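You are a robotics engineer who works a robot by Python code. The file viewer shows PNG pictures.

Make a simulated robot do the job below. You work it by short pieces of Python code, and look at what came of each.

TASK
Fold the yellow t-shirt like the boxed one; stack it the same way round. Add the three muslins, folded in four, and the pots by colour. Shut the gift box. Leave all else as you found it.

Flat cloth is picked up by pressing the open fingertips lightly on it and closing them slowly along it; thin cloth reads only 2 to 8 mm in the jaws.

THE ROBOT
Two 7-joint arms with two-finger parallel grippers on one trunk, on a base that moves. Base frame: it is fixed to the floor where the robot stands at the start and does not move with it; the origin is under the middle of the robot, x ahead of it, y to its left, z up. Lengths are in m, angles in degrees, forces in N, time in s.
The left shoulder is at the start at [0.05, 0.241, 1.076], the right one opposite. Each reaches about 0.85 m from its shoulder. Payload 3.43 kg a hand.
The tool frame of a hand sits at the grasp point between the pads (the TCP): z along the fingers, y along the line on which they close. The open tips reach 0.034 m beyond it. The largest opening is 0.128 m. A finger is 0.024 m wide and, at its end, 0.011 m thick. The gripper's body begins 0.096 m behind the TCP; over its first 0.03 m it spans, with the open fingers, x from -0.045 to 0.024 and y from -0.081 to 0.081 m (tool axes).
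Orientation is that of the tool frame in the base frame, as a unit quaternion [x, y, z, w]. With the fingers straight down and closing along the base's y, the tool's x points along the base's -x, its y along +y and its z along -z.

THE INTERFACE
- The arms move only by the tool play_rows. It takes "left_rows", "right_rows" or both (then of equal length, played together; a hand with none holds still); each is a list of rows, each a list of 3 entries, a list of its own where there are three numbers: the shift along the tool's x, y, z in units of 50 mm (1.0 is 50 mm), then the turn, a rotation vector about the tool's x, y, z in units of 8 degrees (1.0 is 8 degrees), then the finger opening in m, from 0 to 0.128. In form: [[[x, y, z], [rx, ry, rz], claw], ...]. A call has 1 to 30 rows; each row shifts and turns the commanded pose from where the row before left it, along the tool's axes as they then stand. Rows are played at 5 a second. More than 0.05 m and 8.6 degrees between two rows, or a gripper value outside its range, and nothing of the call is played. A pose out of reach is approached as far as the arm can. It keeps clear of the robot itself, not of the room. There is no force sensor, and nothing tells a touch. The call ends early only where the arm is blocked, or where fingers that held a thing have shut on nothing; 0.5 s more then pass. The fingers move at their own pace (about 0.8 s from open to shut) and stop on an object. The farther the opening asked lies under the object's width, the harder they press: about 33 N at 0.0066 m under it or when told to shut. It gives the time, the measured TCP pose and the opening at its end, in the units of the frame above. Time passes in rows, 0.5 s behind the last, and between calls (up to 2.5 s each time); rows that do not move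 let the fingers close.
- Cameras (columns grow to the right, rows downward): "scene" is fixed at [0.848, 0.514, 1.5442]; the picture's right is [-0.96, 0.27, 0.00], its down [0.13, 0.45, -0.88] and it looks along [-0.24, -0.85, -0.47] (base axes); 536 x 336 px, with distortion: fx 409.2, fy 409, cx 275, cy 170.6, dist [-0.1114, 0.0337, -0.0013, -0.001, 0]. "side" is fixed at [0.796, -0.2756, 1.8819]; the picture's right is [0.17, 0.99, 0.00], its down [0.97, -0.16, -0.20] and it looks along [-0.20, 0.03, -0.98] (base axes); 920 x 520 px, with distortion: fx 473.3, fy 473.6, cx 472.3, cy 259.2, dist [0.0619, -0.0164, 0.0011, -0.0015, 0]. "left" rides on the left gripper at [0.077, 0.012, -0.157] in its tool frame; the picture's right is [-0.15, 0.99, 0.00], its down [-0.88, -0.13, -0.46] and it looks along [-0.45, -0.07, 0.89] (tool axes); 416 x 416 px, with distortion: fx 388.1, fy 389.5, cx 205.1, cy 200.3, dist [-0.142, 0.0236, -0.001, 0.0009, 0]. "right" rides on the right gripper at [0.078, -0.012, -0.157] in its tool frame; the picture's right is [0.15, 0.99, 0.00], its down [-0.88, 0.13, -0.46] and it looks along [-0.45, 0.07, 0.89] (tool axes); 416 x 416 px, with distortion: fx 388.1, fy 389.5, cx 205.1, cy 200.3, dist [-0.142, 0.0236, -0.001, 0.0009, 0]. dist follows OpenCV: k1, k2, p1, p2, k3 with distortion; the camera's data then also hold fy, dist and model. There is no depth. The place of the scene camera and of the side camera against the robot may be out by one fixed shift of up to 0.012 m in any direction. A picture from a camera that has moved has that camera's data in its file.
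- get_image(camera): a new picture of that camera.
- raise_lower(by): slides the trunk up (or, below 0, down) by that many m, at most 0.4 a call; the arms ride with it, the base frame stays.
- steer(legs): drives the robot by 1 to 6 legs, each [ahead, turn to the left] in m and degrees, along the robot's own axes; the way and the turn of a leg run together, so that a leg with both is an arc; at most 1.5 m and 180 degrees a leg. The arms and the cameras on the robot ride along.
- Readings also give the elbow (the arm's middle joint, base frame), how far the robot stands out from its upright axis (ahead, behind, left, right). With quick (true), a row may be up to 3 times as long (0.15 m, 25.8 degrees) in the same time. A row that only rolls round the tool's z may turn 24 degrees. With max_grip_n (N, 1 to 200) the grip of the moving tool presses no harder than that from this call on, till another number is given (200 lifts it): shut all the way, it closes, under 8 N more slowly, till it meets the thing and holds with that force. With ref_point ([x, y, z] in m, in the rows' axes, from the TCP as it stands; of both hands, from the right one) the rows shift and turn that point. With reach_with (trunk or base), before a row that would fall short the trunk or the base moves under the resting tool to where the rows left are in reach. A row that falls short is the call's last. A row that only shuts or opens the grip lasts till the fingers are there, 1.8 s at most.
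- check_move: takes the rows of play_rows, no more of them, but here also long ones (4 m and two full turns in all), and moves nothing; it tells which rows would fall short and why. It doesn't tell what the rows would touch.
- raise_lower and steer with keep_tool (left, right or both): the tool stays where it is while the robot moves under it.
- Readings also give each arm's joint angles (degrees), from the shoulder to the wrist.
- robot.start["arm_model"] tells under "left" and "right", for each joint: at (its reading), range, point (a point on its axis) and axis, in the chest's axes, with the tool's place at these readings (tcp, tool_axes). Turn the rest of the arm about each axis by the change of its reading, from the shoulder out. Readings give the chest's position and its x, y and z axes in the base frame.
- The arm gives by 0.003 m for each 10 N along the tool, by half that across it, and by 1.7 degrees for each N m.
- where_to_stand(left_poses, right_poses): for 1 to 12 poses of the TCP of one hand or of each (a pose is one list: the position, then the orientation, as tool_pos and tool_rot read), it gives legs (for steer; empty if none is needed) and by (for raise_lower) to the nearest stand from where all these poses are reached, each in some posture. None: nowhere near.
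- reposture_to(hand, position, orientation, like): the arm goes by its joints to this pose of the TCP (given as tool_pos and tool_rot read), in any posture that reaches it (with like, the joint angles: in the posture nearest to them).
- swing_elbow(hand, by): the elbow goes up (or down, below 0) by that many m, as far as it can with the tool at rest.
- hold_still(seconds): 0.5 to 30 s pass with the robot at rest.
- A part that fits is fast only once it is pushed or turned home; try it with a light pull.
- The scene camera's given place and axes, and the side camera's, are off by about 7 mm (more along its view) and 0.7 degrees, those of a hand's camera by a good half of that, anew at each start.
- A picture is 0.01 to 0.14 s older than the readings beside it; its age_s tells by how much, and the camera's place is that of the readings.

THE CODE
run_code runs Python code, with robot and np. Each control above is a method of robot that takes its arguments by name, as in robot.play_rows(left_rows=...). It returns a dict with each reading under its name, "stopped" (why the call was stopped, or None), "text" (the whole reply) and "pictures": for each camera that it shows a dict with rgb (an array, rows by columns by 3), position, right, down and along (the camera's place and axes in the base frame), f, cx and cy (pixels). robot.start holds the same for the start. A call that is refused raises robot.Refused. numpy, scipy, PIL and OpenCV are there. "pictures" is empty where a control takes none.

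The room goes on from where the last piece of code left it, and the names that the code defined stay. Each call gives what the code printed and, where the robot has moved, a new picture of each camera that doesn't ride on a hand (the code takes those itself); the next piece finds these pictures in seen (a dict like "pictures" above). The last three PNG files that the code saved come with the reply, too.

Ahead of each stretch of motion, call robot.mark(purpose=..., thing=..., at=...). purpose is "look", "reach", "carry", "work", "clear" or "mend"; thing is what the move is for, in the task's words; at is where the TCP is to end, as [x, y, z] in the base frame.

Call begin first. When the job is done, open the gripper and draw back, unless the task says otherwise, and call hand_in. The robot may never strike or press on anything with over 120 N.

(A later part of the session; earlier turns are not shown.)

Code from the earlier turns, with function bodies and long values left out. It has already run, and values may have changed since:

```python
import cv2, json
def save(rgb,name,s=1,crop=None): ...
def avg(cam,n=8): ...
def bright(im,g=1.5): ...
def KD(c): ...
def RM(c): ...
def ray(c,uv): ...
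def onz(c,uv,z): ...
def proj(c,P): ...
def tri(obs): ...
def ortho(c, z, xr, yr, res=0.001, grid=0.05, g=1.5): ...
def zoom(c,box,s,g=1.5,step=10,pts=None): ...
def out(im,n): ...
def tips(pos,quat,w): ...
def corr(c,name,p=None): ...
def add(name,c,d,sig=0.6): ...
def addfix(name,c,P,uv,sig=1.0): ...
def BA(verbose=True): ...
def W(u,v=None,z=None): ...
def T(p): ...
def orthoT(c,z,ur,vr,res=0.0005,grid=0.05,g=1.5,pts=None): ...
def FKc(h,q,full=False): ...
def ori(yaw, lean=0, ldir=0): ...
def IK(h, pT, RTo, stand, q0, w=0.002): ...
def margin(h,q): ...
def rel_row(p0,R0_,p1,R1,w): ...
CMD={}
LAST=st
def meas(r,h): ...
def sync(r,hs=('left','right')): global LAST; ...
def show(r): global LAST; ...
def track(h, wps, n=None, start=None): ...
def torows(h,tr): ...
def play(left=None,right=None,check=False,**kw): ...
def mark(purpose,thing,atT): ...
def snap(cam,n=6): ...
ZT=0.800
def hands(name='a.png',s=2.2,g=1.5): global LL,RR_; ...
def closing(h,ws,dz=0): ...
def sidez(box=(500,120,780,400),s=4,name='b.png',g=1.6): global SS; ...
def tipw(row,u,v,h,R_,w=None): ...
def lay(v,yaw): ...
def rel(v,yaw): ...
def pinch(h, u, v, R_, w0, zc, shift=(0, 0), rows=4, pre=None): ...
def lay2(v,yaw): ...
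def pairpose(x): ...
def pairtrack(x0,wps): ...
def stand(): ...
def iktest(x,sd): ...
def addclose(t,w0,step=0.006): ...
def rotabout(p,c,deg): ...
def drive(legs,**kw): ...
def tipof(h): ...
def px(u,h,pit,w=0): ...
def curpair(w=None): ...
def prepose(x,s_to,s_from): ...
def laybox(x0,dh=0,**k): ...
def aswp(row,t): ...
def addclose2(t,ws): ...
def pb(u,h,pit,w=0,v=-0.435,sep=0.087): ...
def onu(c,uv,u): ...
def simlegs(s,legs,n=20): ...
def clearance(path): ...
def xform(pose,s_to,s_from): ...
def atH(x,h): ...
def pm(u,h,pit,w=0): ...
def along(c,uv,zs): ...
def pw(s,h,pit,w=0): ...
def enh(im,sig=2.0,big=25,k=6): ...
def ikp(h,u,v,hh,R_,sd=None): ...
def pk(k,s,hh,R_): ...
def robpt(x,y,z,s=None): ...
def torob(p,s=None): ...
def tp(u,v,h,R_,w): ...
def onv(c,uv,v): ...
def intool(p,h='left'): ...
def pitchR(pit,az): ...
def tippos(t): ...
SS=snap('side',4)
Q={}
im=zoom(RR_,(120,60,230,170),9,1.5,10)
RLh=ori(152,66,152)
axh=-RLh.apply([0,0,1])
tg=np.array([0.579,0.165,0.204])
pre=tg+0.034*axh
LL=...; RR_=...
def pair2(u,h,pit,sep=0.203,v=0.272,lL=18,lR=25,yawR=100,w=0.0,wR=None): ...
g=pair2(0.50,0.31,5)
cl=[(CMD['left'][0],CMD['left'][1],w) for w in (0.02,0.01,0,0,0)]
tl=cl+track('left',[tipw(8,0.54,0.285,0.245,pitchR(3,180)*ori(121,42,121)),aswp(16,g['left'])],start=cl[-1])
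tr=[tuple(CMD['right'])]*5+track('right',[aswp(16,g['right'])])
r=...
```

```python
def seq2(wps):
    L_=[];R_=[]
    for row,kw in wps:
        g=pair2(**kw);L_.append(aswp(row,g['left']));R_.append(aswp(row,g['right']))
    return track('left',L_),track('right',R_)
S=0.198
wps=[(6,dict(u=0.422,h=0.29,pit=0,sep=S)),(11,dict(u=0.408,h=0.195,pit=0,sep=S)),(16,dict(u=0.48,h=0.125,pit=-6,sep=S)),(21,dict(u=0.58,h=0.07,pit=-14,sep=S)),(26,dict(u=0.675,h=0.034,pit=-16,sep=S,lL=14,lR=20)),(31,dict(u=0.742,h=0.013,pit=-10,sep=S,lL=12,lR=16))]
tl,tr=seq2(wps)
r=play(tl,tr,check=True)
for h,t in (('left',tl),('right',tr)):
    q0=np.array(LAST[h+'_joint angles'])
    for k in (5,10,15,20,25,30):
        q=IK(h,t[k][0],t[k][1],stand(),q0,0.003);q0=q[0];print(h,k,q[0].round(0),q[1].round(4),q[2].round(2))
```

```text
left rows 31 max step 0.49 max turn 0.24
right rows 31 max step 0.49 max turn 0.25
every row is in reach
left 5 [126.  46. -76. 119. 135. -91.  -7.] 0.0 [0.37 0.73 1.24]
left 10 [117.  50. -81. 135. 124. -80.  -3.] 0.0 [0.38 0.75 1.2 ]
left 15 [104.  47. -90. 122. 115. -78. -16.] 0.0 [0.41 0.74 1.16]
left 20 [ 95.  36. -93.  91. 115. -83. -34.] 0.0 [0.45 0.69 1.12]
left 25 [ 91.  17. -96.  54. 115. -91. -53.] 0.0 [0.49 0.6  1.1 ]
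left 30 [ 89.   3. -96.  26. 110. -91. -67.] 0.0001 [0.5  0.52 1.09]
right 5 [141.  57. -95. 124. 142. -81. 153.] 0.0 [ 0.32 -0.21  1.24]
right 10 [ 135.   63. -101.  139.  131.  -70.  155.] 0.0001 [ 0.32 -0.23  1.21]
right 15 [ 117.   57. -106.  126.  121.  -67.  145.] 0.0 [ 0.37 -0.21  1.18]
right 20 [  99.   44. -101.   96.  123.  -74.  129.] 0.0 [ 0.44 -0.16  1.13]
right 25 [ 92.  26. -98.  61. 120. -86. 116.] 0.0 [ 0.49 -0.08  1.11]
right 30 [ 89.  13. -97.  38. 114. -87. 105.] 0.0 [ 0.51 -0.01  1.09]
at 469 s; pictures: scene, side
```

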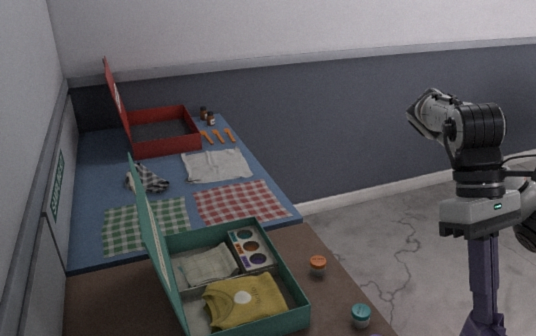

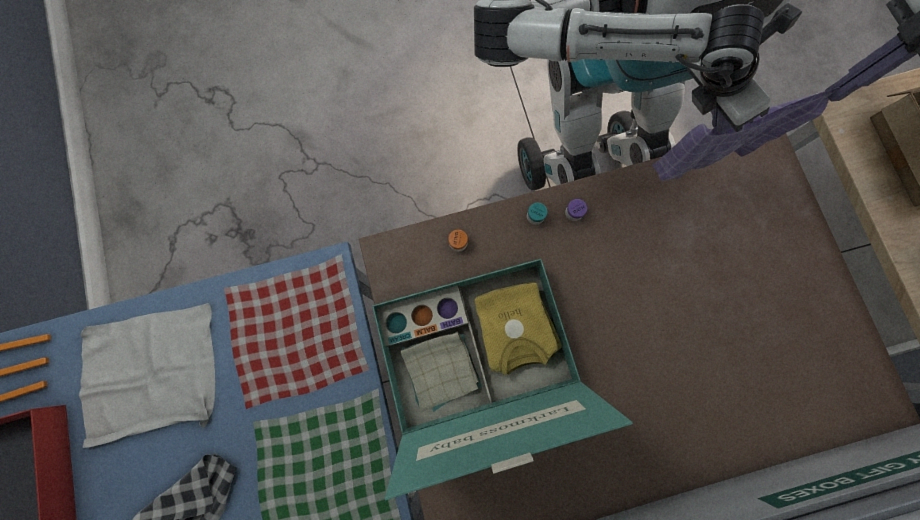

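```python
wps=[(6,dict(u=0.412,h=0.285,pit=0,sep=S)),(11,dict(u=0.402,h=0.20,pit=0,sep=S)),(16,dict(u=0.48,h=0.125,pit=-6,sep=S)),(21,dict(u=0.58,h=0.07,pit=-14,sep=S)),(25,dict(u=0.67,h=0.035,pit=-16,sep=S,lL=14,lR=20)),(30,dict(u=0.742,h=0.013,pit=-10,sep=S,lL=12,lR=16))]
tl,tr=seq2(wps)
r=play(tl,tr,check=True)
if 'every row' in r['text']:
    mark('work','lilac muslin (lay it flat)',tl[-1][0])
    r=play(tl,tr)
    hands('a.png',g=1.6);sidez((600,110,860,340),4.8)
```

```text
left rows 30 max step 0.53 max turn 0.23
right rows 30 max step 0.53 max turn 0.25
every row is in reach
t 475.2 stopped None base [0.1157, 0.2917, 7.2] chest z 1.0989
  left [0.7476 0.3772 0.8457] err mm [-0.2 -0.9 -0.1] rot err [-0.1  0.2 -0.1] w 0.0018 q [ 89   2 -99  24 112 -91 -68]
  right [0.7477 0.1632 0.8451] err mm [ 0.  -0.4 -0.1] rot err [ 0.4  0.1 -0.1] w 0.0021 q [  95   11 -116   36  133  -82  101]
at 475 s; pictures: scene, side, a.png, b.png
```

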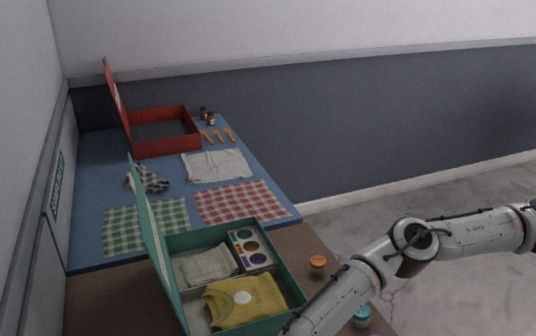

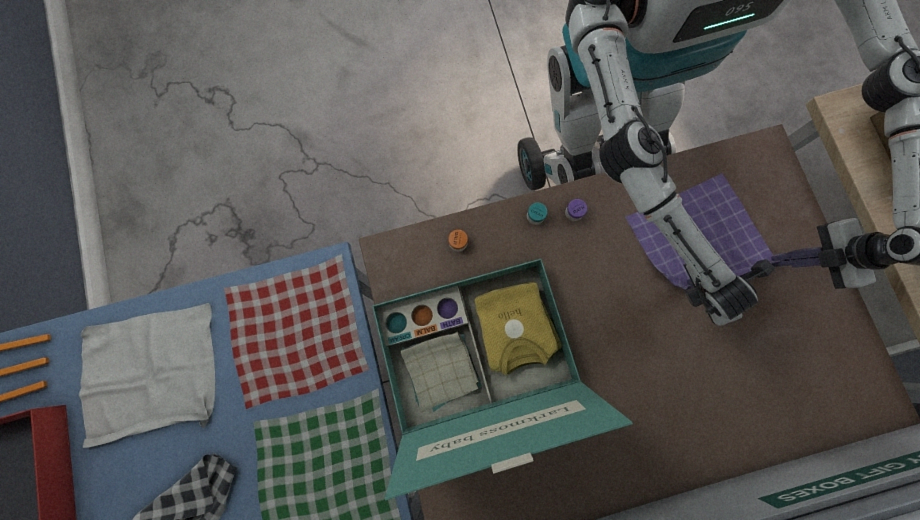

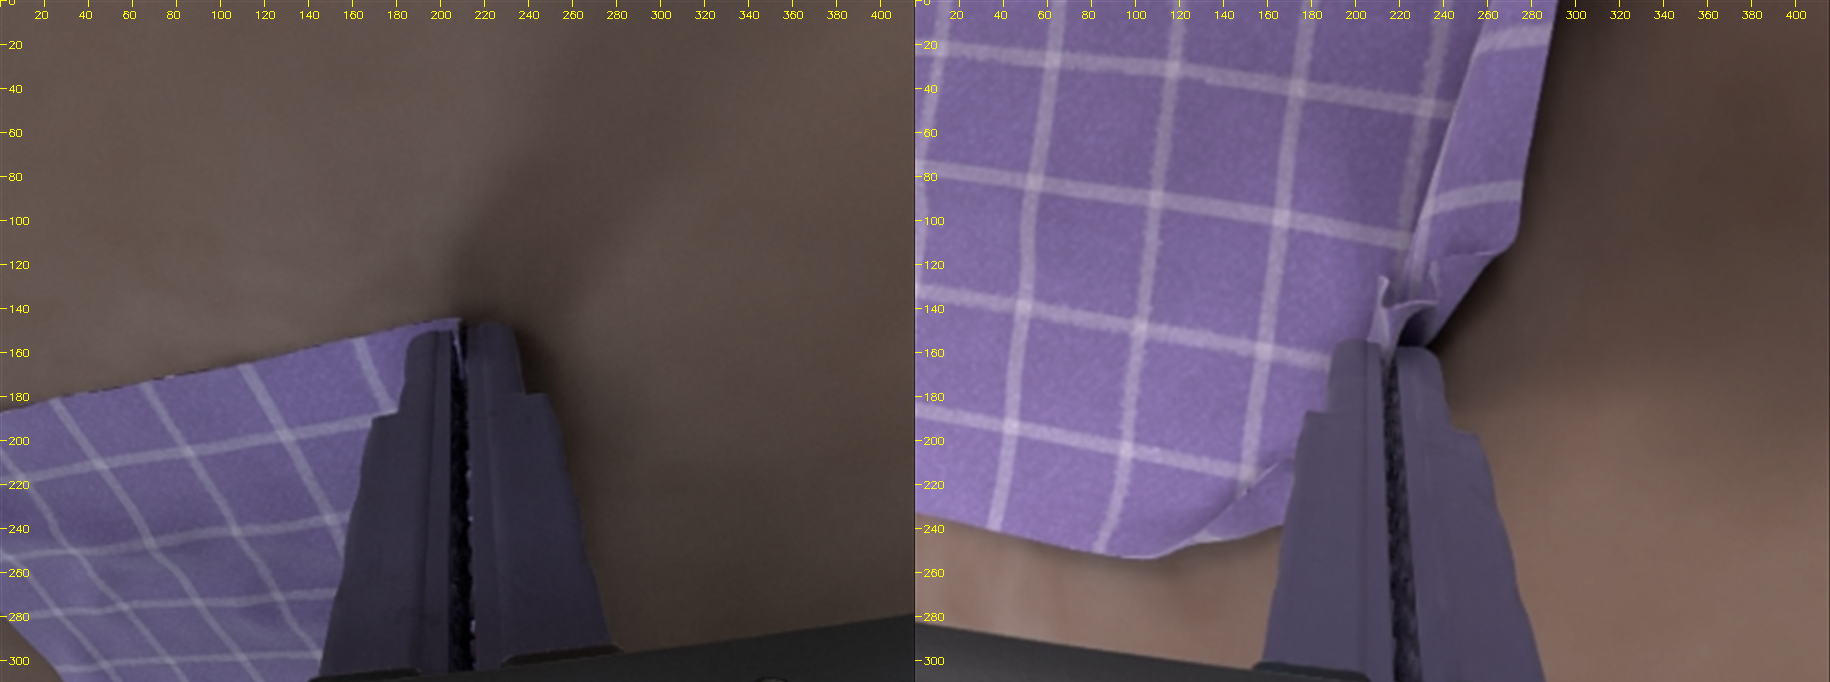

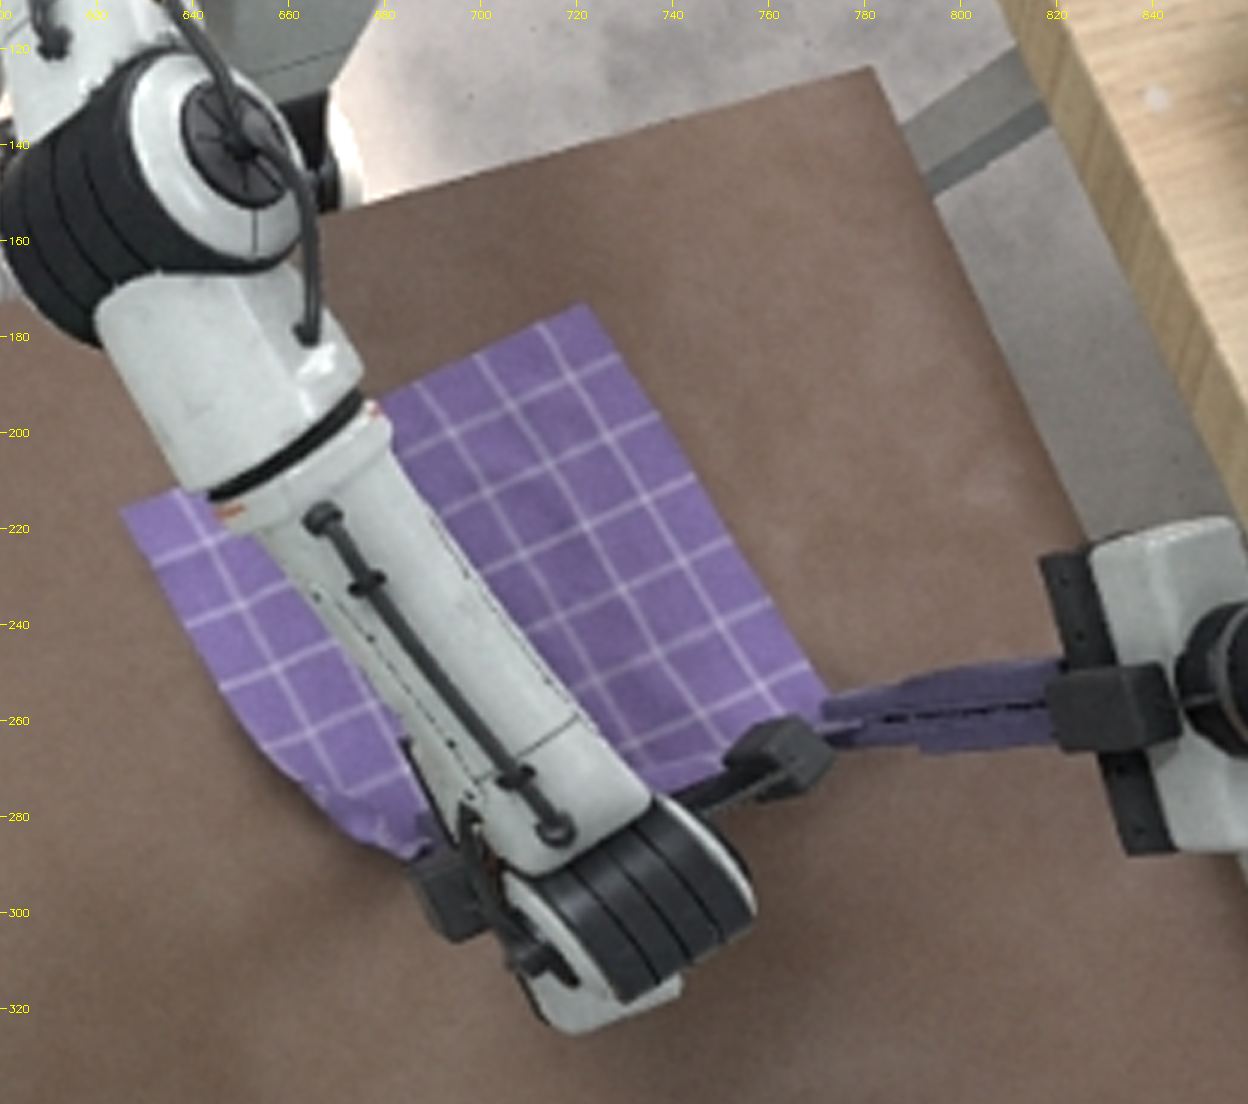

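```python
pR=tipof('right')-[0,0,ZT];R0=CMD['right'][1]
tr=[(CMD['right'][0],R0,w) for w in (0.014,0.028)]
tr+=track('right',[tipw(5,pR[0]-0.004,pR[1]-0.008,0.05,pitchR(-4,180)*ori(100,14,270),0.036)],start=tr[-1])
mark('clear','lilac muslin',tr[-1][0])
r=play(None,tr)
hands('a.png',g=1.6);sidez((600,150,820,340),5.5)
```

```text
t 477.5 stopped None base [0.1157, 0.2917, 7.2] chest z 1.0989
  left [0.7475 0.3776 0.8463] err mm [-0.3 -0.5  0.5] rot err [ 0.1  0.2 -0.1] w 0.0018 q [ 89   2 -99  24 112 -91 -68]
  right [0.7405 0.1558 0.8837] err mm [ 0.2 -0.9  0.8] rot err [-0.1 -0.1  0.2] w 0.0371 q [ 104   18 -120   54  130  -75  108]
at 478 s; pictures: scene, side, a.png, b.png
```

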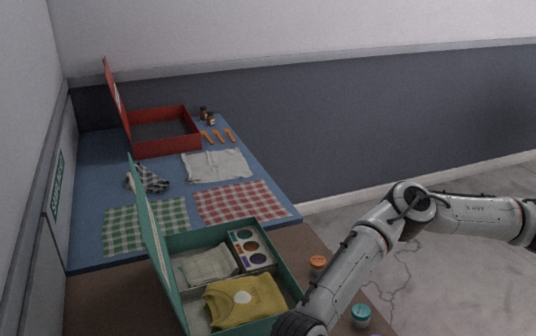

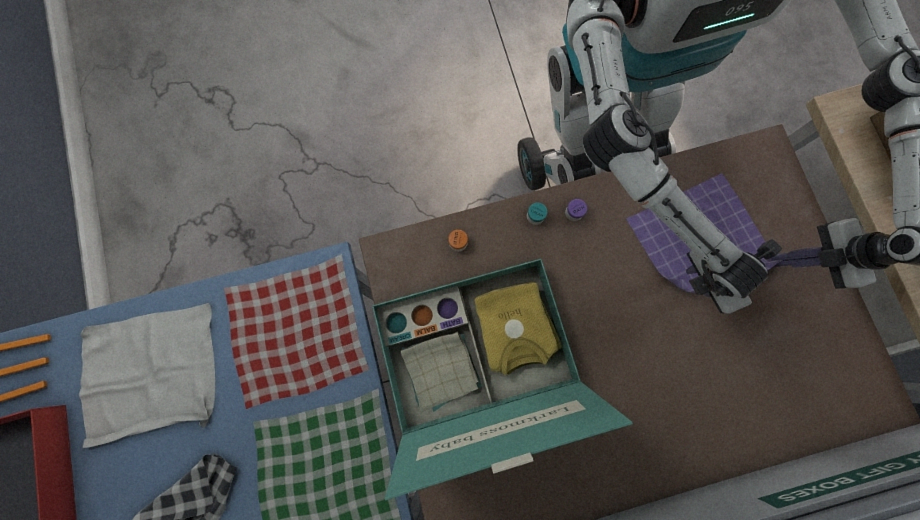

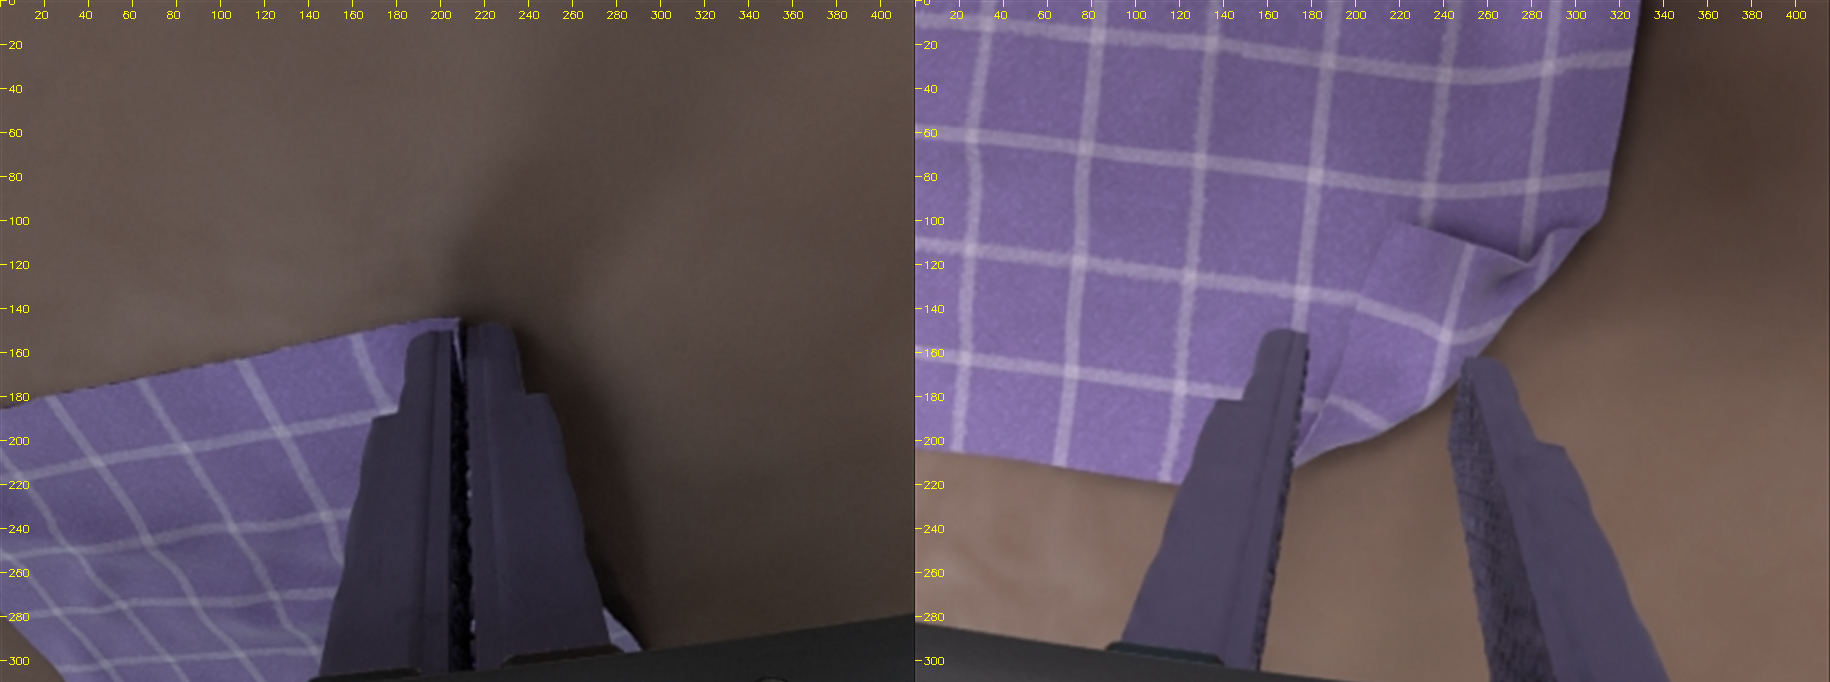

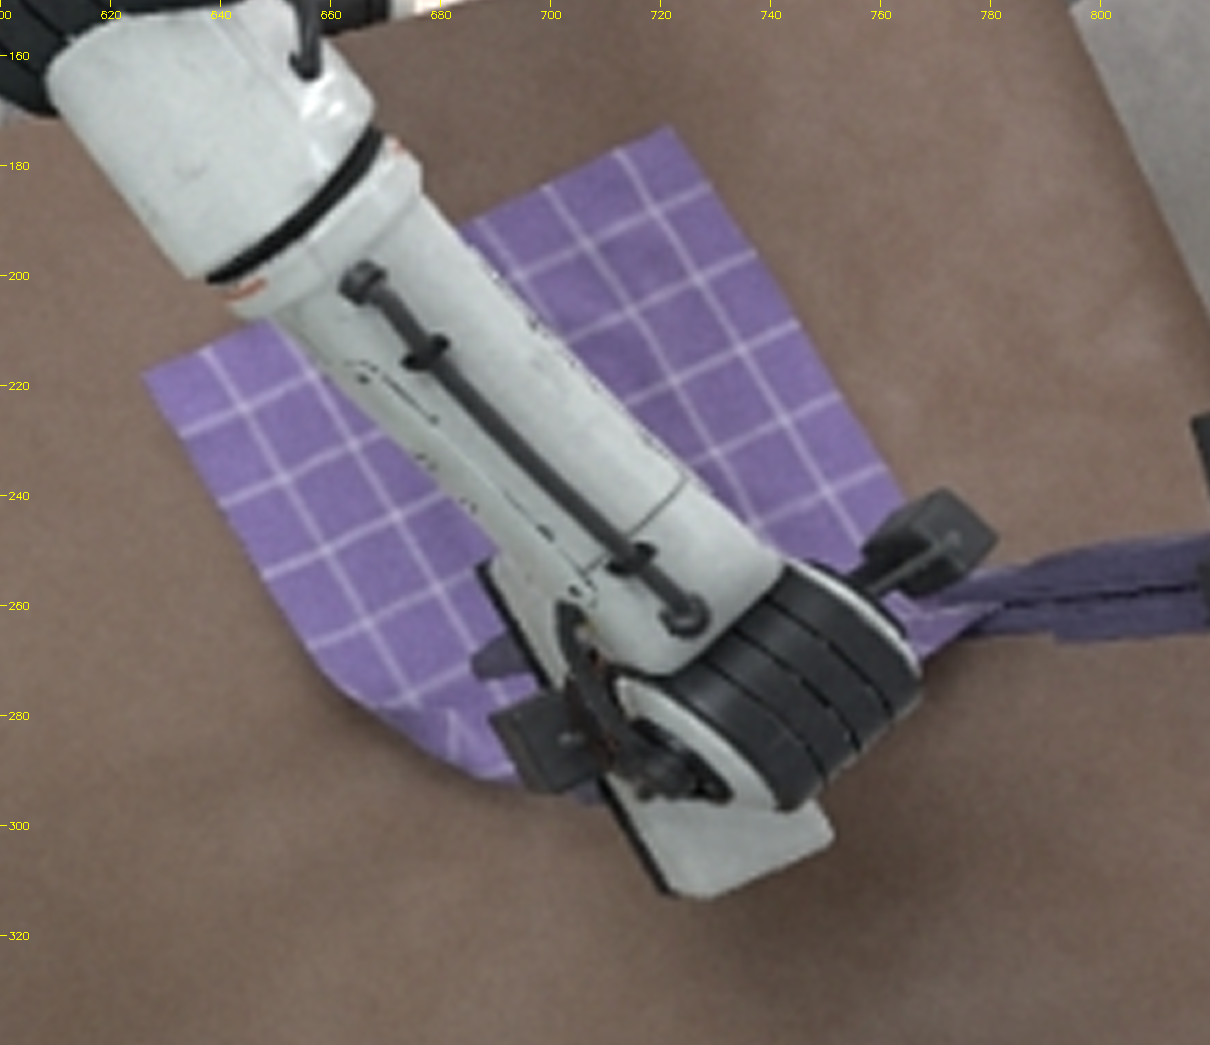

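```python
out(orthoT(RR_,0.802,(0.62,0.82),(0.08,0.28),0.0002,0.02,1.6),'a.png')
out(zoom(RR_,(160,60,330,230),6.5,1.7,10),'b.png')
print(T(RR_['position']))
for z in (0.803,0.808,0.813,0.82): print(z,[T(onz(RR_,q,z)).round(3).tolist() for q in [(219,100),(250,110),(203,136),(243,153)]])
```

```text
[0.7224 0.1924 1.0587]
0.803 [[0.731, 0.206, 0.803], [0.752, 0.207, 0.803], [0.728, 0.181, 0.803], [0.757, 0.179, 0.803]]
0.808 [[0.73, 0.206, 0.808], [0.751, 0.206, 0.808], [0.728, 0.181, 0.808], [0.756, 0.179, 0.808]]
0.813 [[0.73, 0.206, 0.813], [0.751, 0.206, 0.813], [0.728, 0.182, 0.813], [0.755, 0.179, 0.813]]
0.82 [[0.73, 0.205, 0.82], [0.75, 0.206, 0.82], [0.728, 0.182, 0.82], [0.754, 0.18, 0.82]]
at 478 s; pictures: a.png, b.png
```

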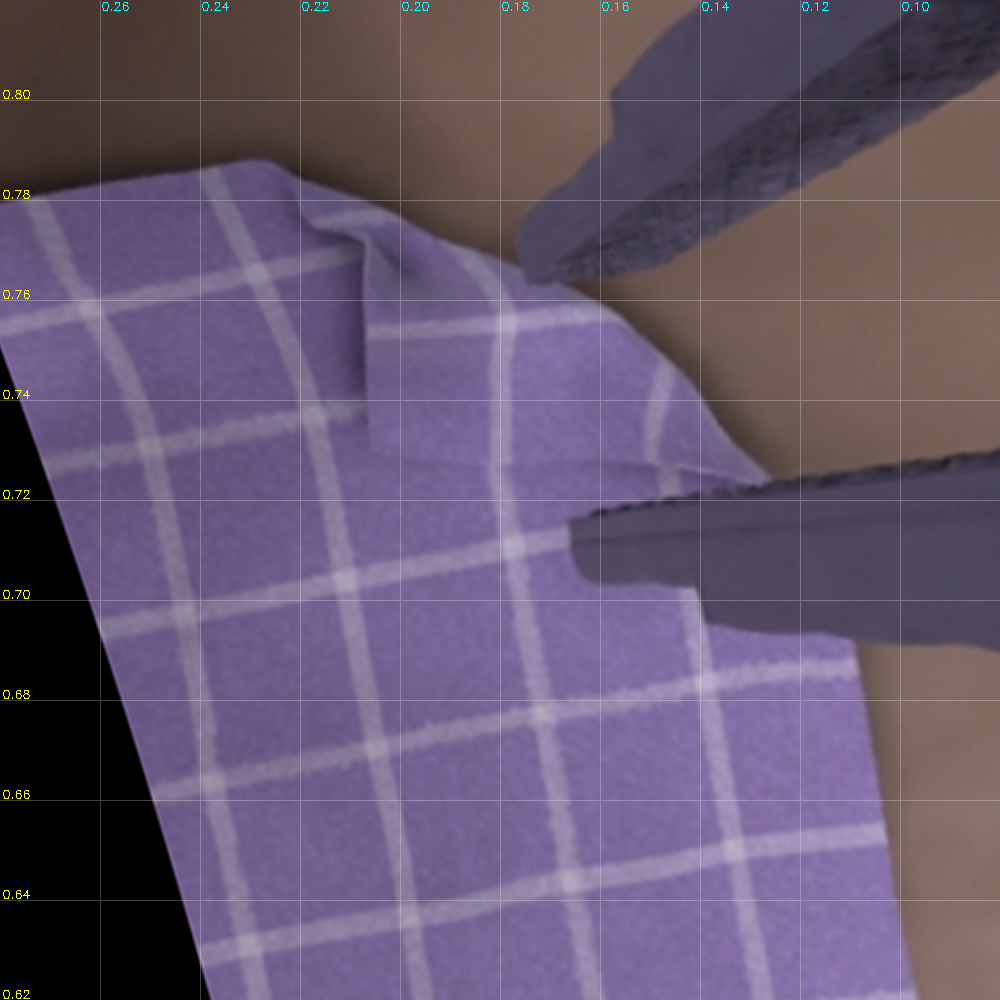

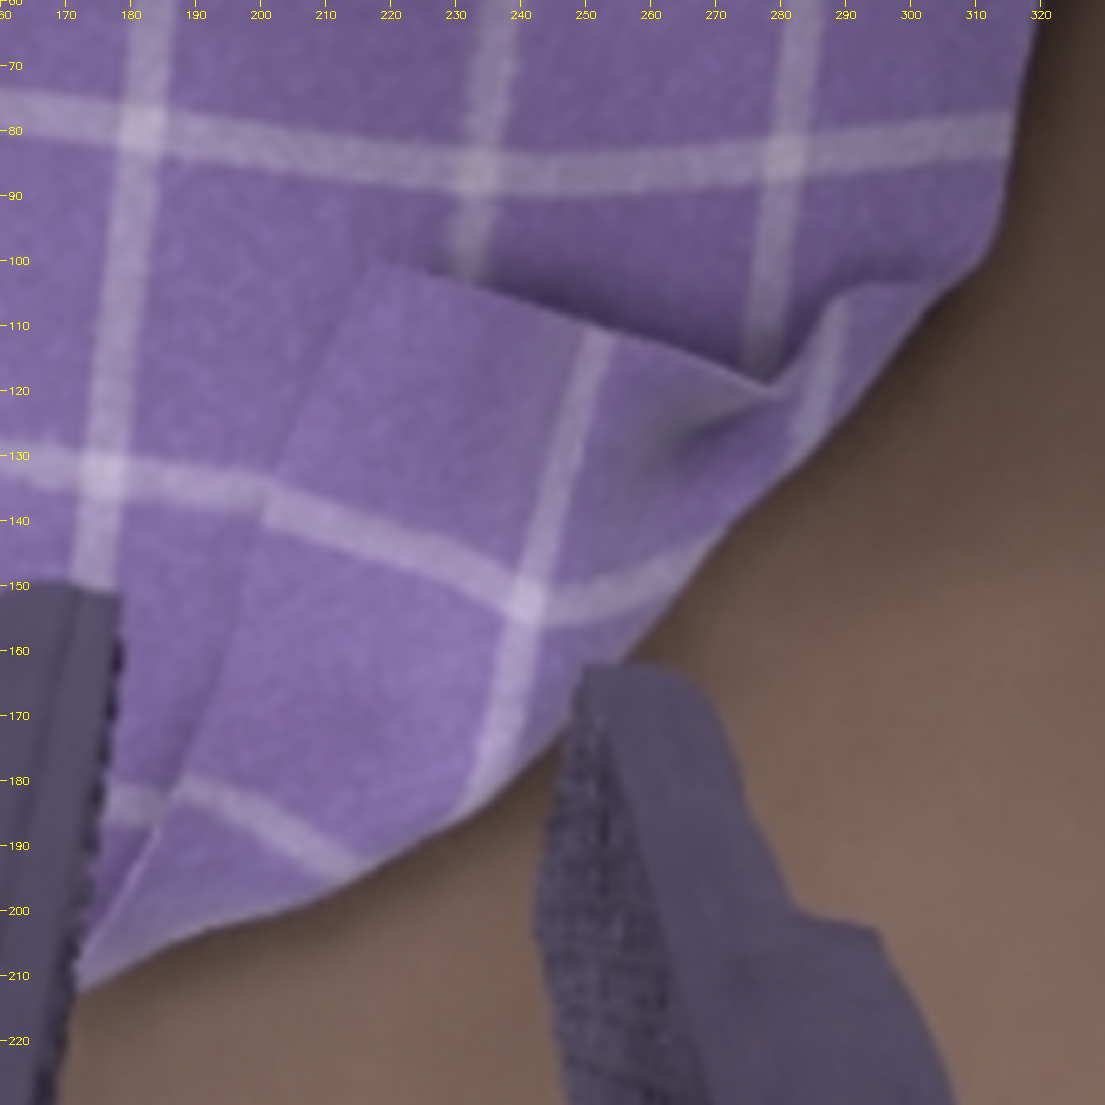

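```python
Rs=ori(140,10,185)
tr=track('right',[tipw(5,0.712,0.212,0.022,ori(128,9,200),0.012),tipw(8,0.718,0.211,0.0062,ori(140,8,185),0.012),tipw(13,0.762,0.175,0.006,Rs),tipw(18,0.806,0.136,0.0055,ori(142,13,185)),tipw(22,0.806,0.128,0.045,ori(160,13,185),0.03)])
r=play(None,tr,check=True)
if 'every row' in r['text']:
    mark('work','lilac muslin (stroke the corner open)',tr[17][0])
    r=play(None,tr)
    hands('a.png',g=1.6);sidez((600,150,820,350),5.5)
```

```text
right rows 22 max step 0.4 max turn 1.13
every row is in reach
Traceback (most recent call last):
  File "code165", line 7, in <module>
    r=play(None,tr)
  File "code12", line 47, in play
    else: assert ms<=1.0 and mr<=1.07,(h,ms,mr)
                 ^^^^^^^^^^^^^^^^^^^^
AssertionError: ('right', np.float64(0.39573809993128783), np.float64(1.1283481528504165))
at 478 s; pictures: scene, side
```

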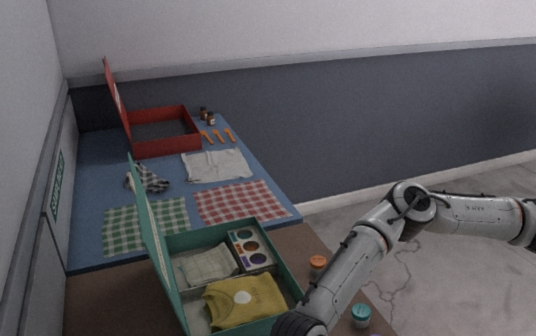

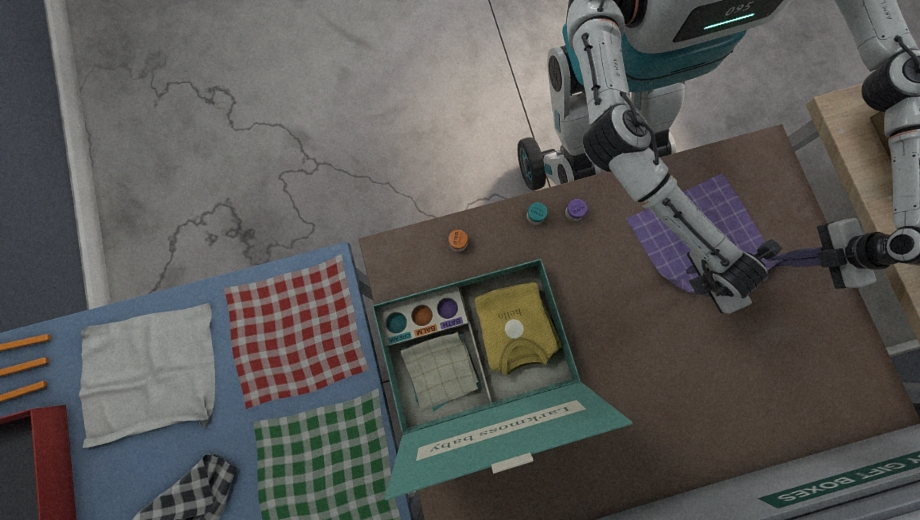

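```python
tr=track('right',[tipw(6,0.712,0.212,0.022,ori(128,9,200),0.012),tipw(9,0.718,0.211,0.0062,ori(140,8,185),0.012),tipw(14,0.762,0.175,0.006,Rs),tipw(19,0.806,0.136,0.0055,ori(142,13,185)),tipw(23,0.806,0.128,0.045,ori(158,13,185),0.03)])
r=play(None,tr,check=True)
if 'every row' in r['text']:
    mark('work','lilac muslin (stroke the corner open)',tr[18][0])
    r=play(None,tr)
    hands('a.png',g=1.6);sidez((600,150,820,350),5.5)
```

```text
right rows 23 max step 0.32 max turn 0.95
every row is in reach
t 482.7 stopped None base [0.1157, 0.2917, 7.2] chest z 1.0982
  left [0.7478 0.3773 0.8464] err mm [ 0.1 -0.7  0.6] rot err [-0.1  0.2 -0.1] w 0.0018 q [ 89   2 -99  24 112 -91 -68]
  right [0.7985 0.1264 0.8792] err mm [ 0.1 -0.9  1.1] rot err [ 0.1 -0.   0.1] w 0.0304 q [ 106   16 -122   58  112  -65   59]
at 483 s; pictures: scene, side, a.png, b.png
```

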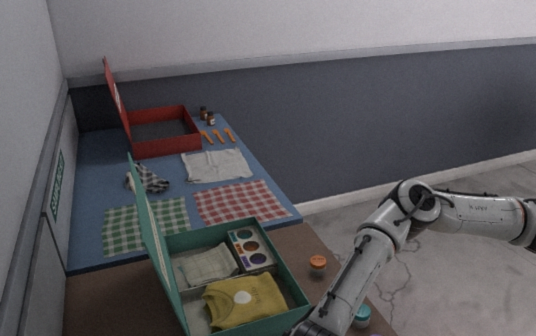

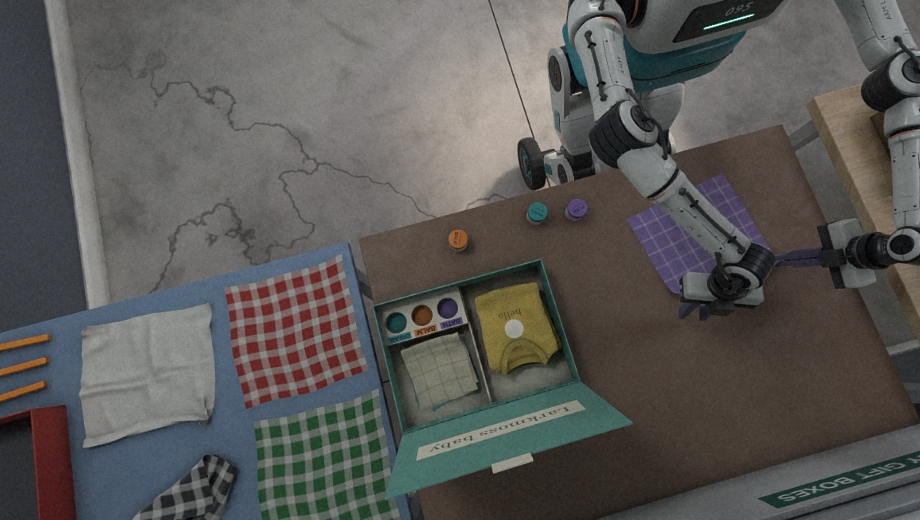

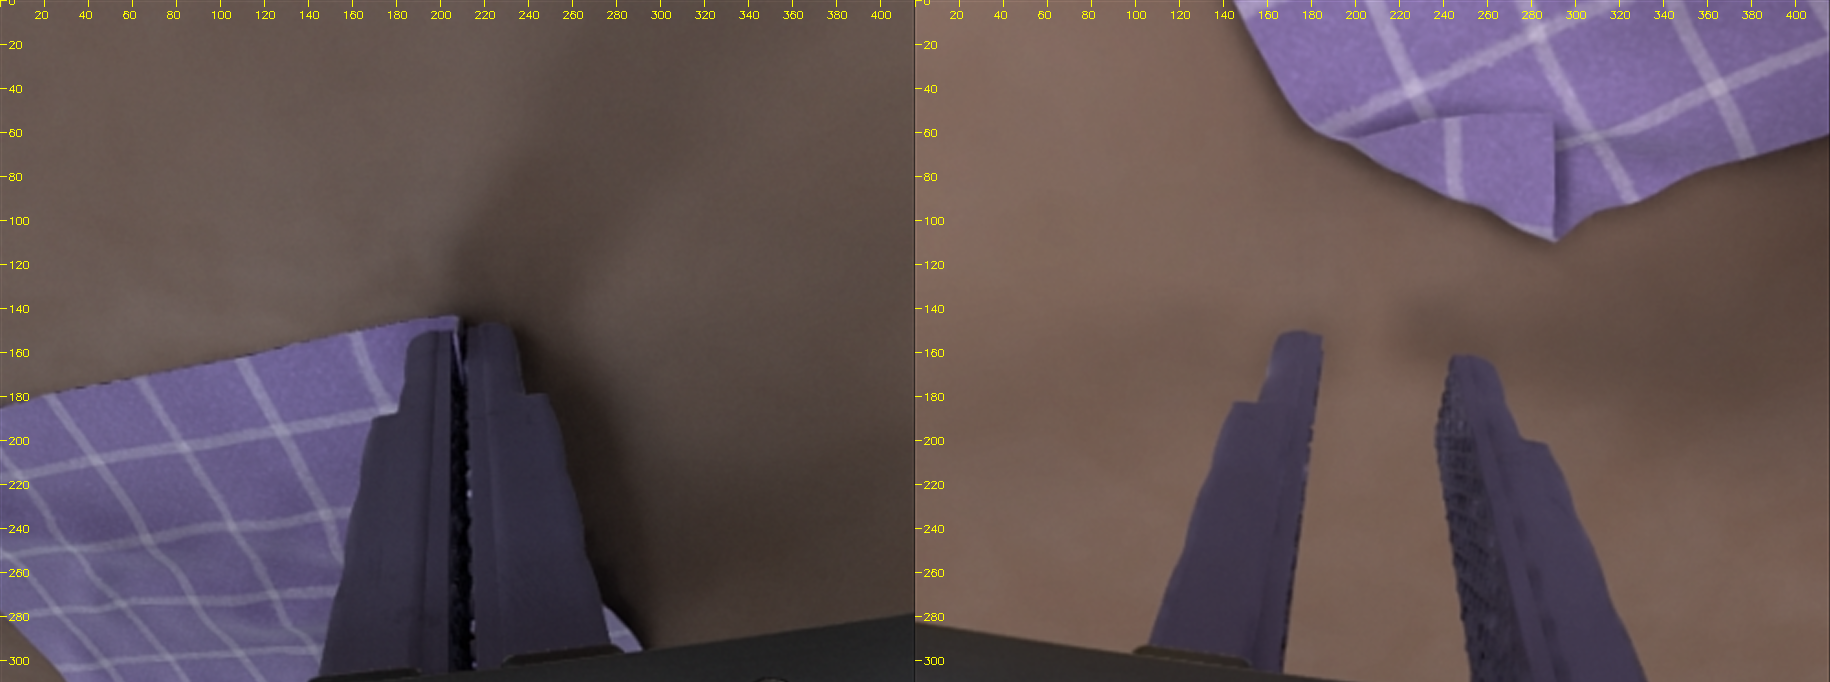

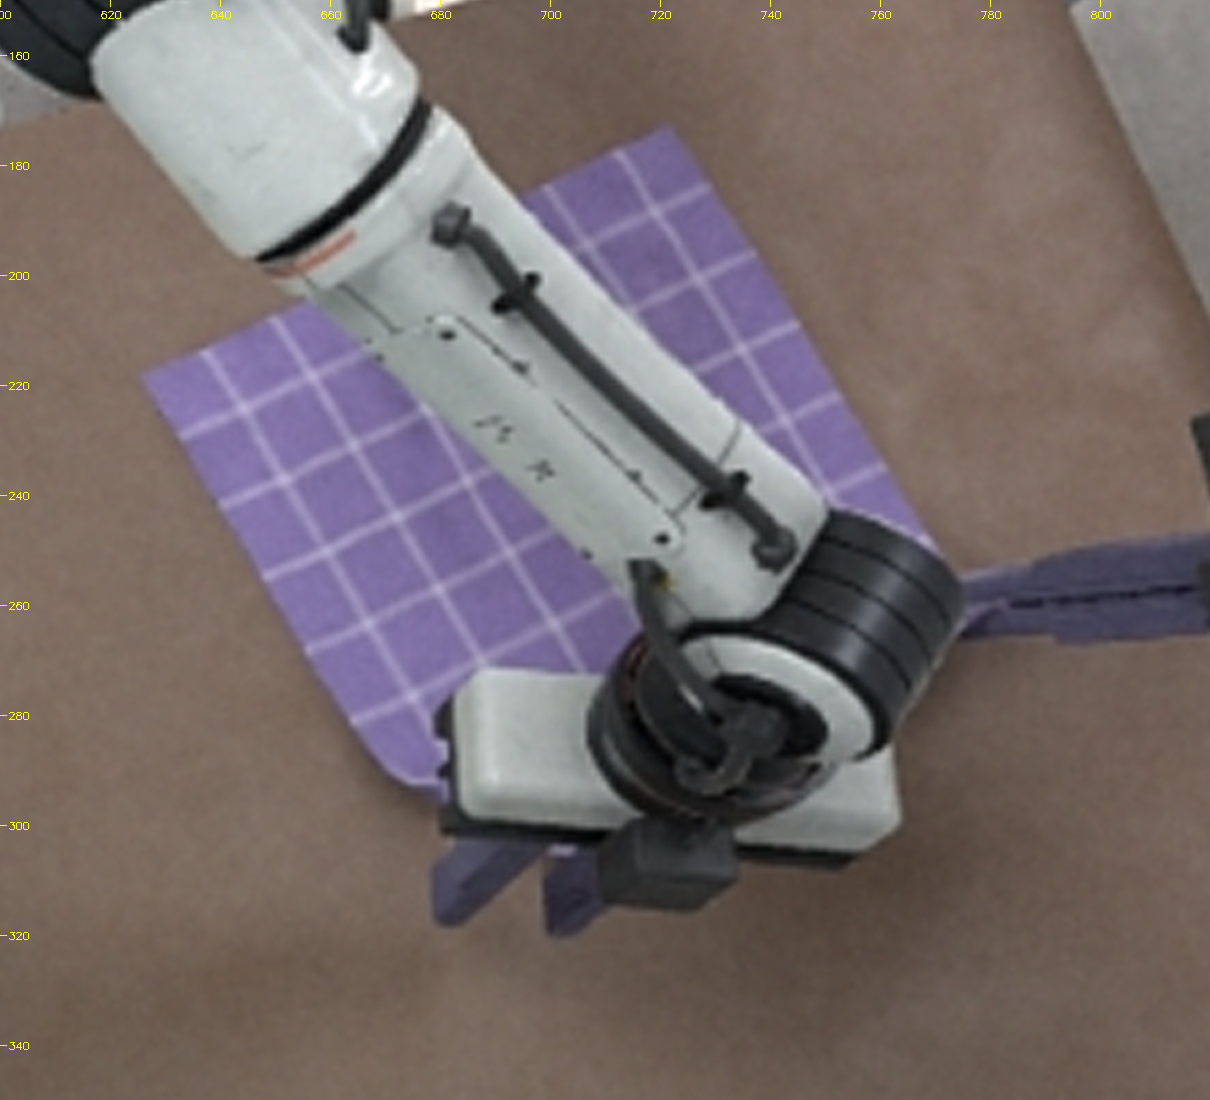

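```python
out(orthoT(RR_,0.802,(0.70,0.84),(0.09,0.26),0.00017,0.02,1.6),'a.png')
print(T(RR_['position']))
for z in (0.803,0.808,0.813,0.82): print(z,[T(onz(RR_,q,z)).round(3).tolist() for q in [(290,51),(291,109),(244,53),(186,61)]])
```

```text
[0.6832 0.1388 1.017 ]
0.803 [[0.764, 0.186, 0.803], [0.8, 0.183, 0.803], [0.759, 0.16, 0.803], [0.756, 0.127, 0.803]]
0.808 [[0.762, 0.185, 0.808], [0.797, 0.182, 0.808], [0.757, 0.159, 0.808], [0.754, 0.128, 0.808]]
0.813 [[0.76, 0.183, 0.813], [0.795, 0.181, 0.813], [0.756, 0.159, 0.813], [0.752, 0.128, 0.813]]
0.82 [[0.757, 0.182, 0.82], [0.791, 0.179, 0.82], [0.753, 0.158, 0.82], [0.75, 0.128, 0.82]]
at 483 s; pictures: a.png
```

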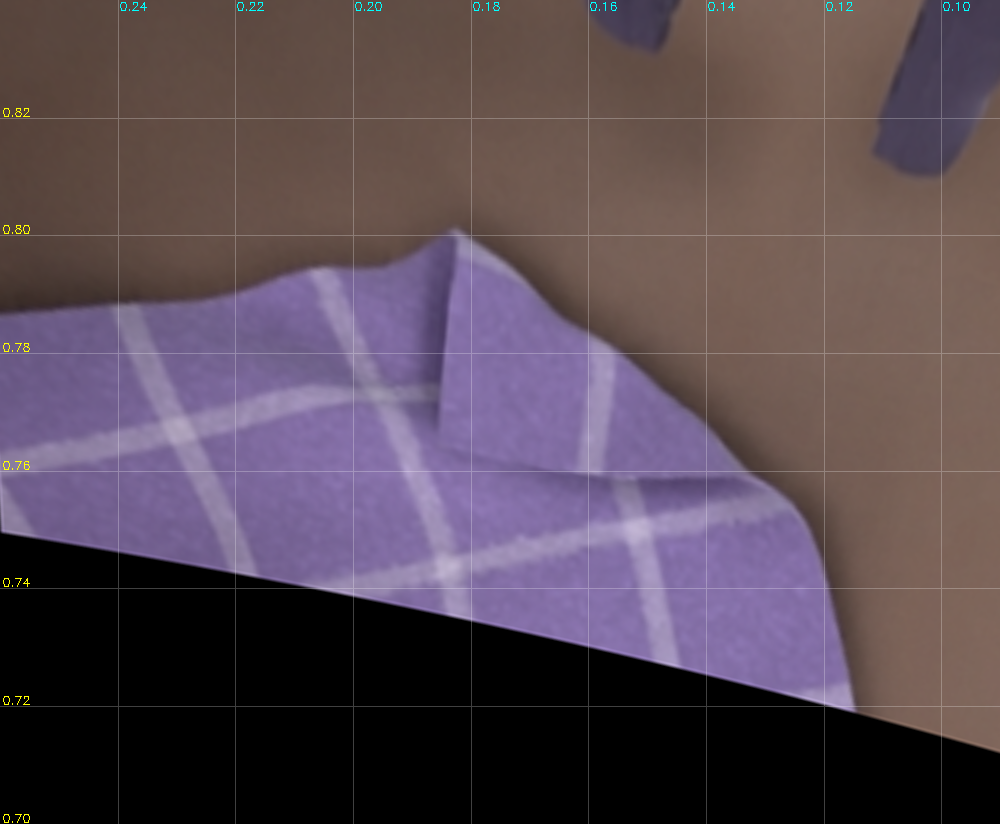

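```python
dS=np.array([0.76,-0.65,0]);wS=0.06
def padwp(row,u,v,hp,R_,w=wS):
    y=R_.apply([0,1,0]);y=y if y@dS>0 else -y
    c=np.array([u,v,hp])+y*w/2
    return tipw(row,*c,R_,w)
tr=track('right',[padwp(10,0.752,0.194,0.018,ori(222,5,150)),padwp(13,0.755,0.192,0.0020,ori(230,4,145)),padwp(18,0.786,0.165,0.0020,ori(230,7,150)),padwp(22,0.812,0.143,0.0020,ori(230,12,160)),padwp(27,0.80,0.13,0.045,ori(250,12,190))])
r=play(None,tr,check=True)
print(min(tippos(t)[2] for t in tr))
```

```text
right rows 27 max step 0.25 max turn 1.12
every row is in reach
0.8040847308790443
at 483 s; pictures: scene, side
```

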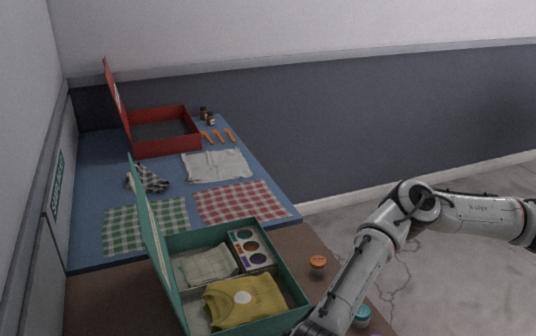

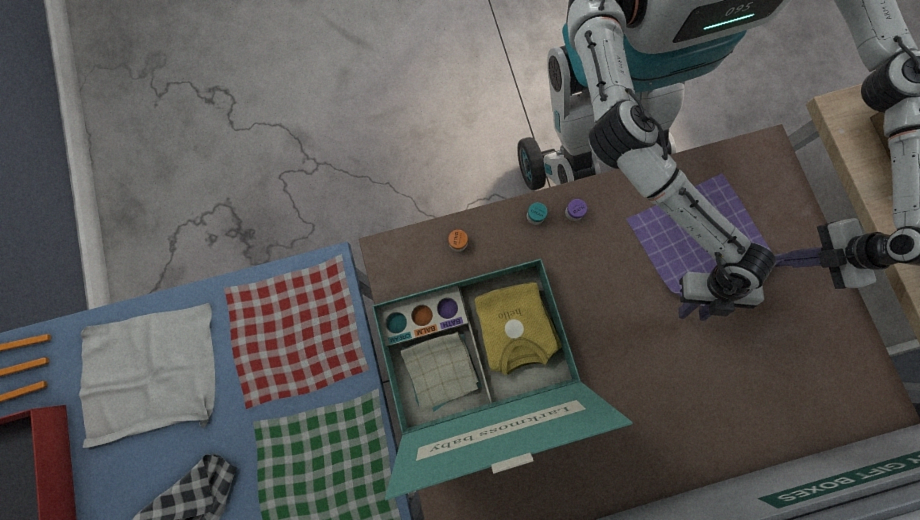

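```python
tr=track('right',[padwp(11,0.752,0.194,0.018,ori(222,5,150)),padwp(14,0.755,0.192,0.0022,ori(230,4,145)),padwp(19,0.786,0.165,0.0026,ori(230,7,150)),padwp(23,0.812,0.143,0.0034,ori(230,12,160)),padwp(28,0.80,0.135,0.045,ori(250,12,190))])
mark('work','lilac muslin (stroke the corner open)',tr[22][0])
r=play(None,tr)
hands('a.png',g=1.6);sidez((600,150,820,350),5.5)
out(orthoT(RR_,0.802,(0.70,0.86),(0.08,0.26),0.0002,0.02,1.6),'c.png')
```

```text
t 488.7 stopped None base [0.1157, 0.2917, 7.2] chest z 1.0981
  left [0.7478 0.3773 0.8463] err mm [ 0.1 -0.7  0.5] rot err [ 0.1  0.2 -0.1] w 0.0018 q [ 89   2 -99  24 112 -91 -68]
  right [0.8212 0.1227 0.8844] err mm [ 0.5 -0.7  0.7] rot err [-0.1 -0.2  0.1] w 0.0598 q [ 100   14 -113   45  107  -72  -40]
at 489 s; pictures: scene, side, a.png, b.png, c.png
```

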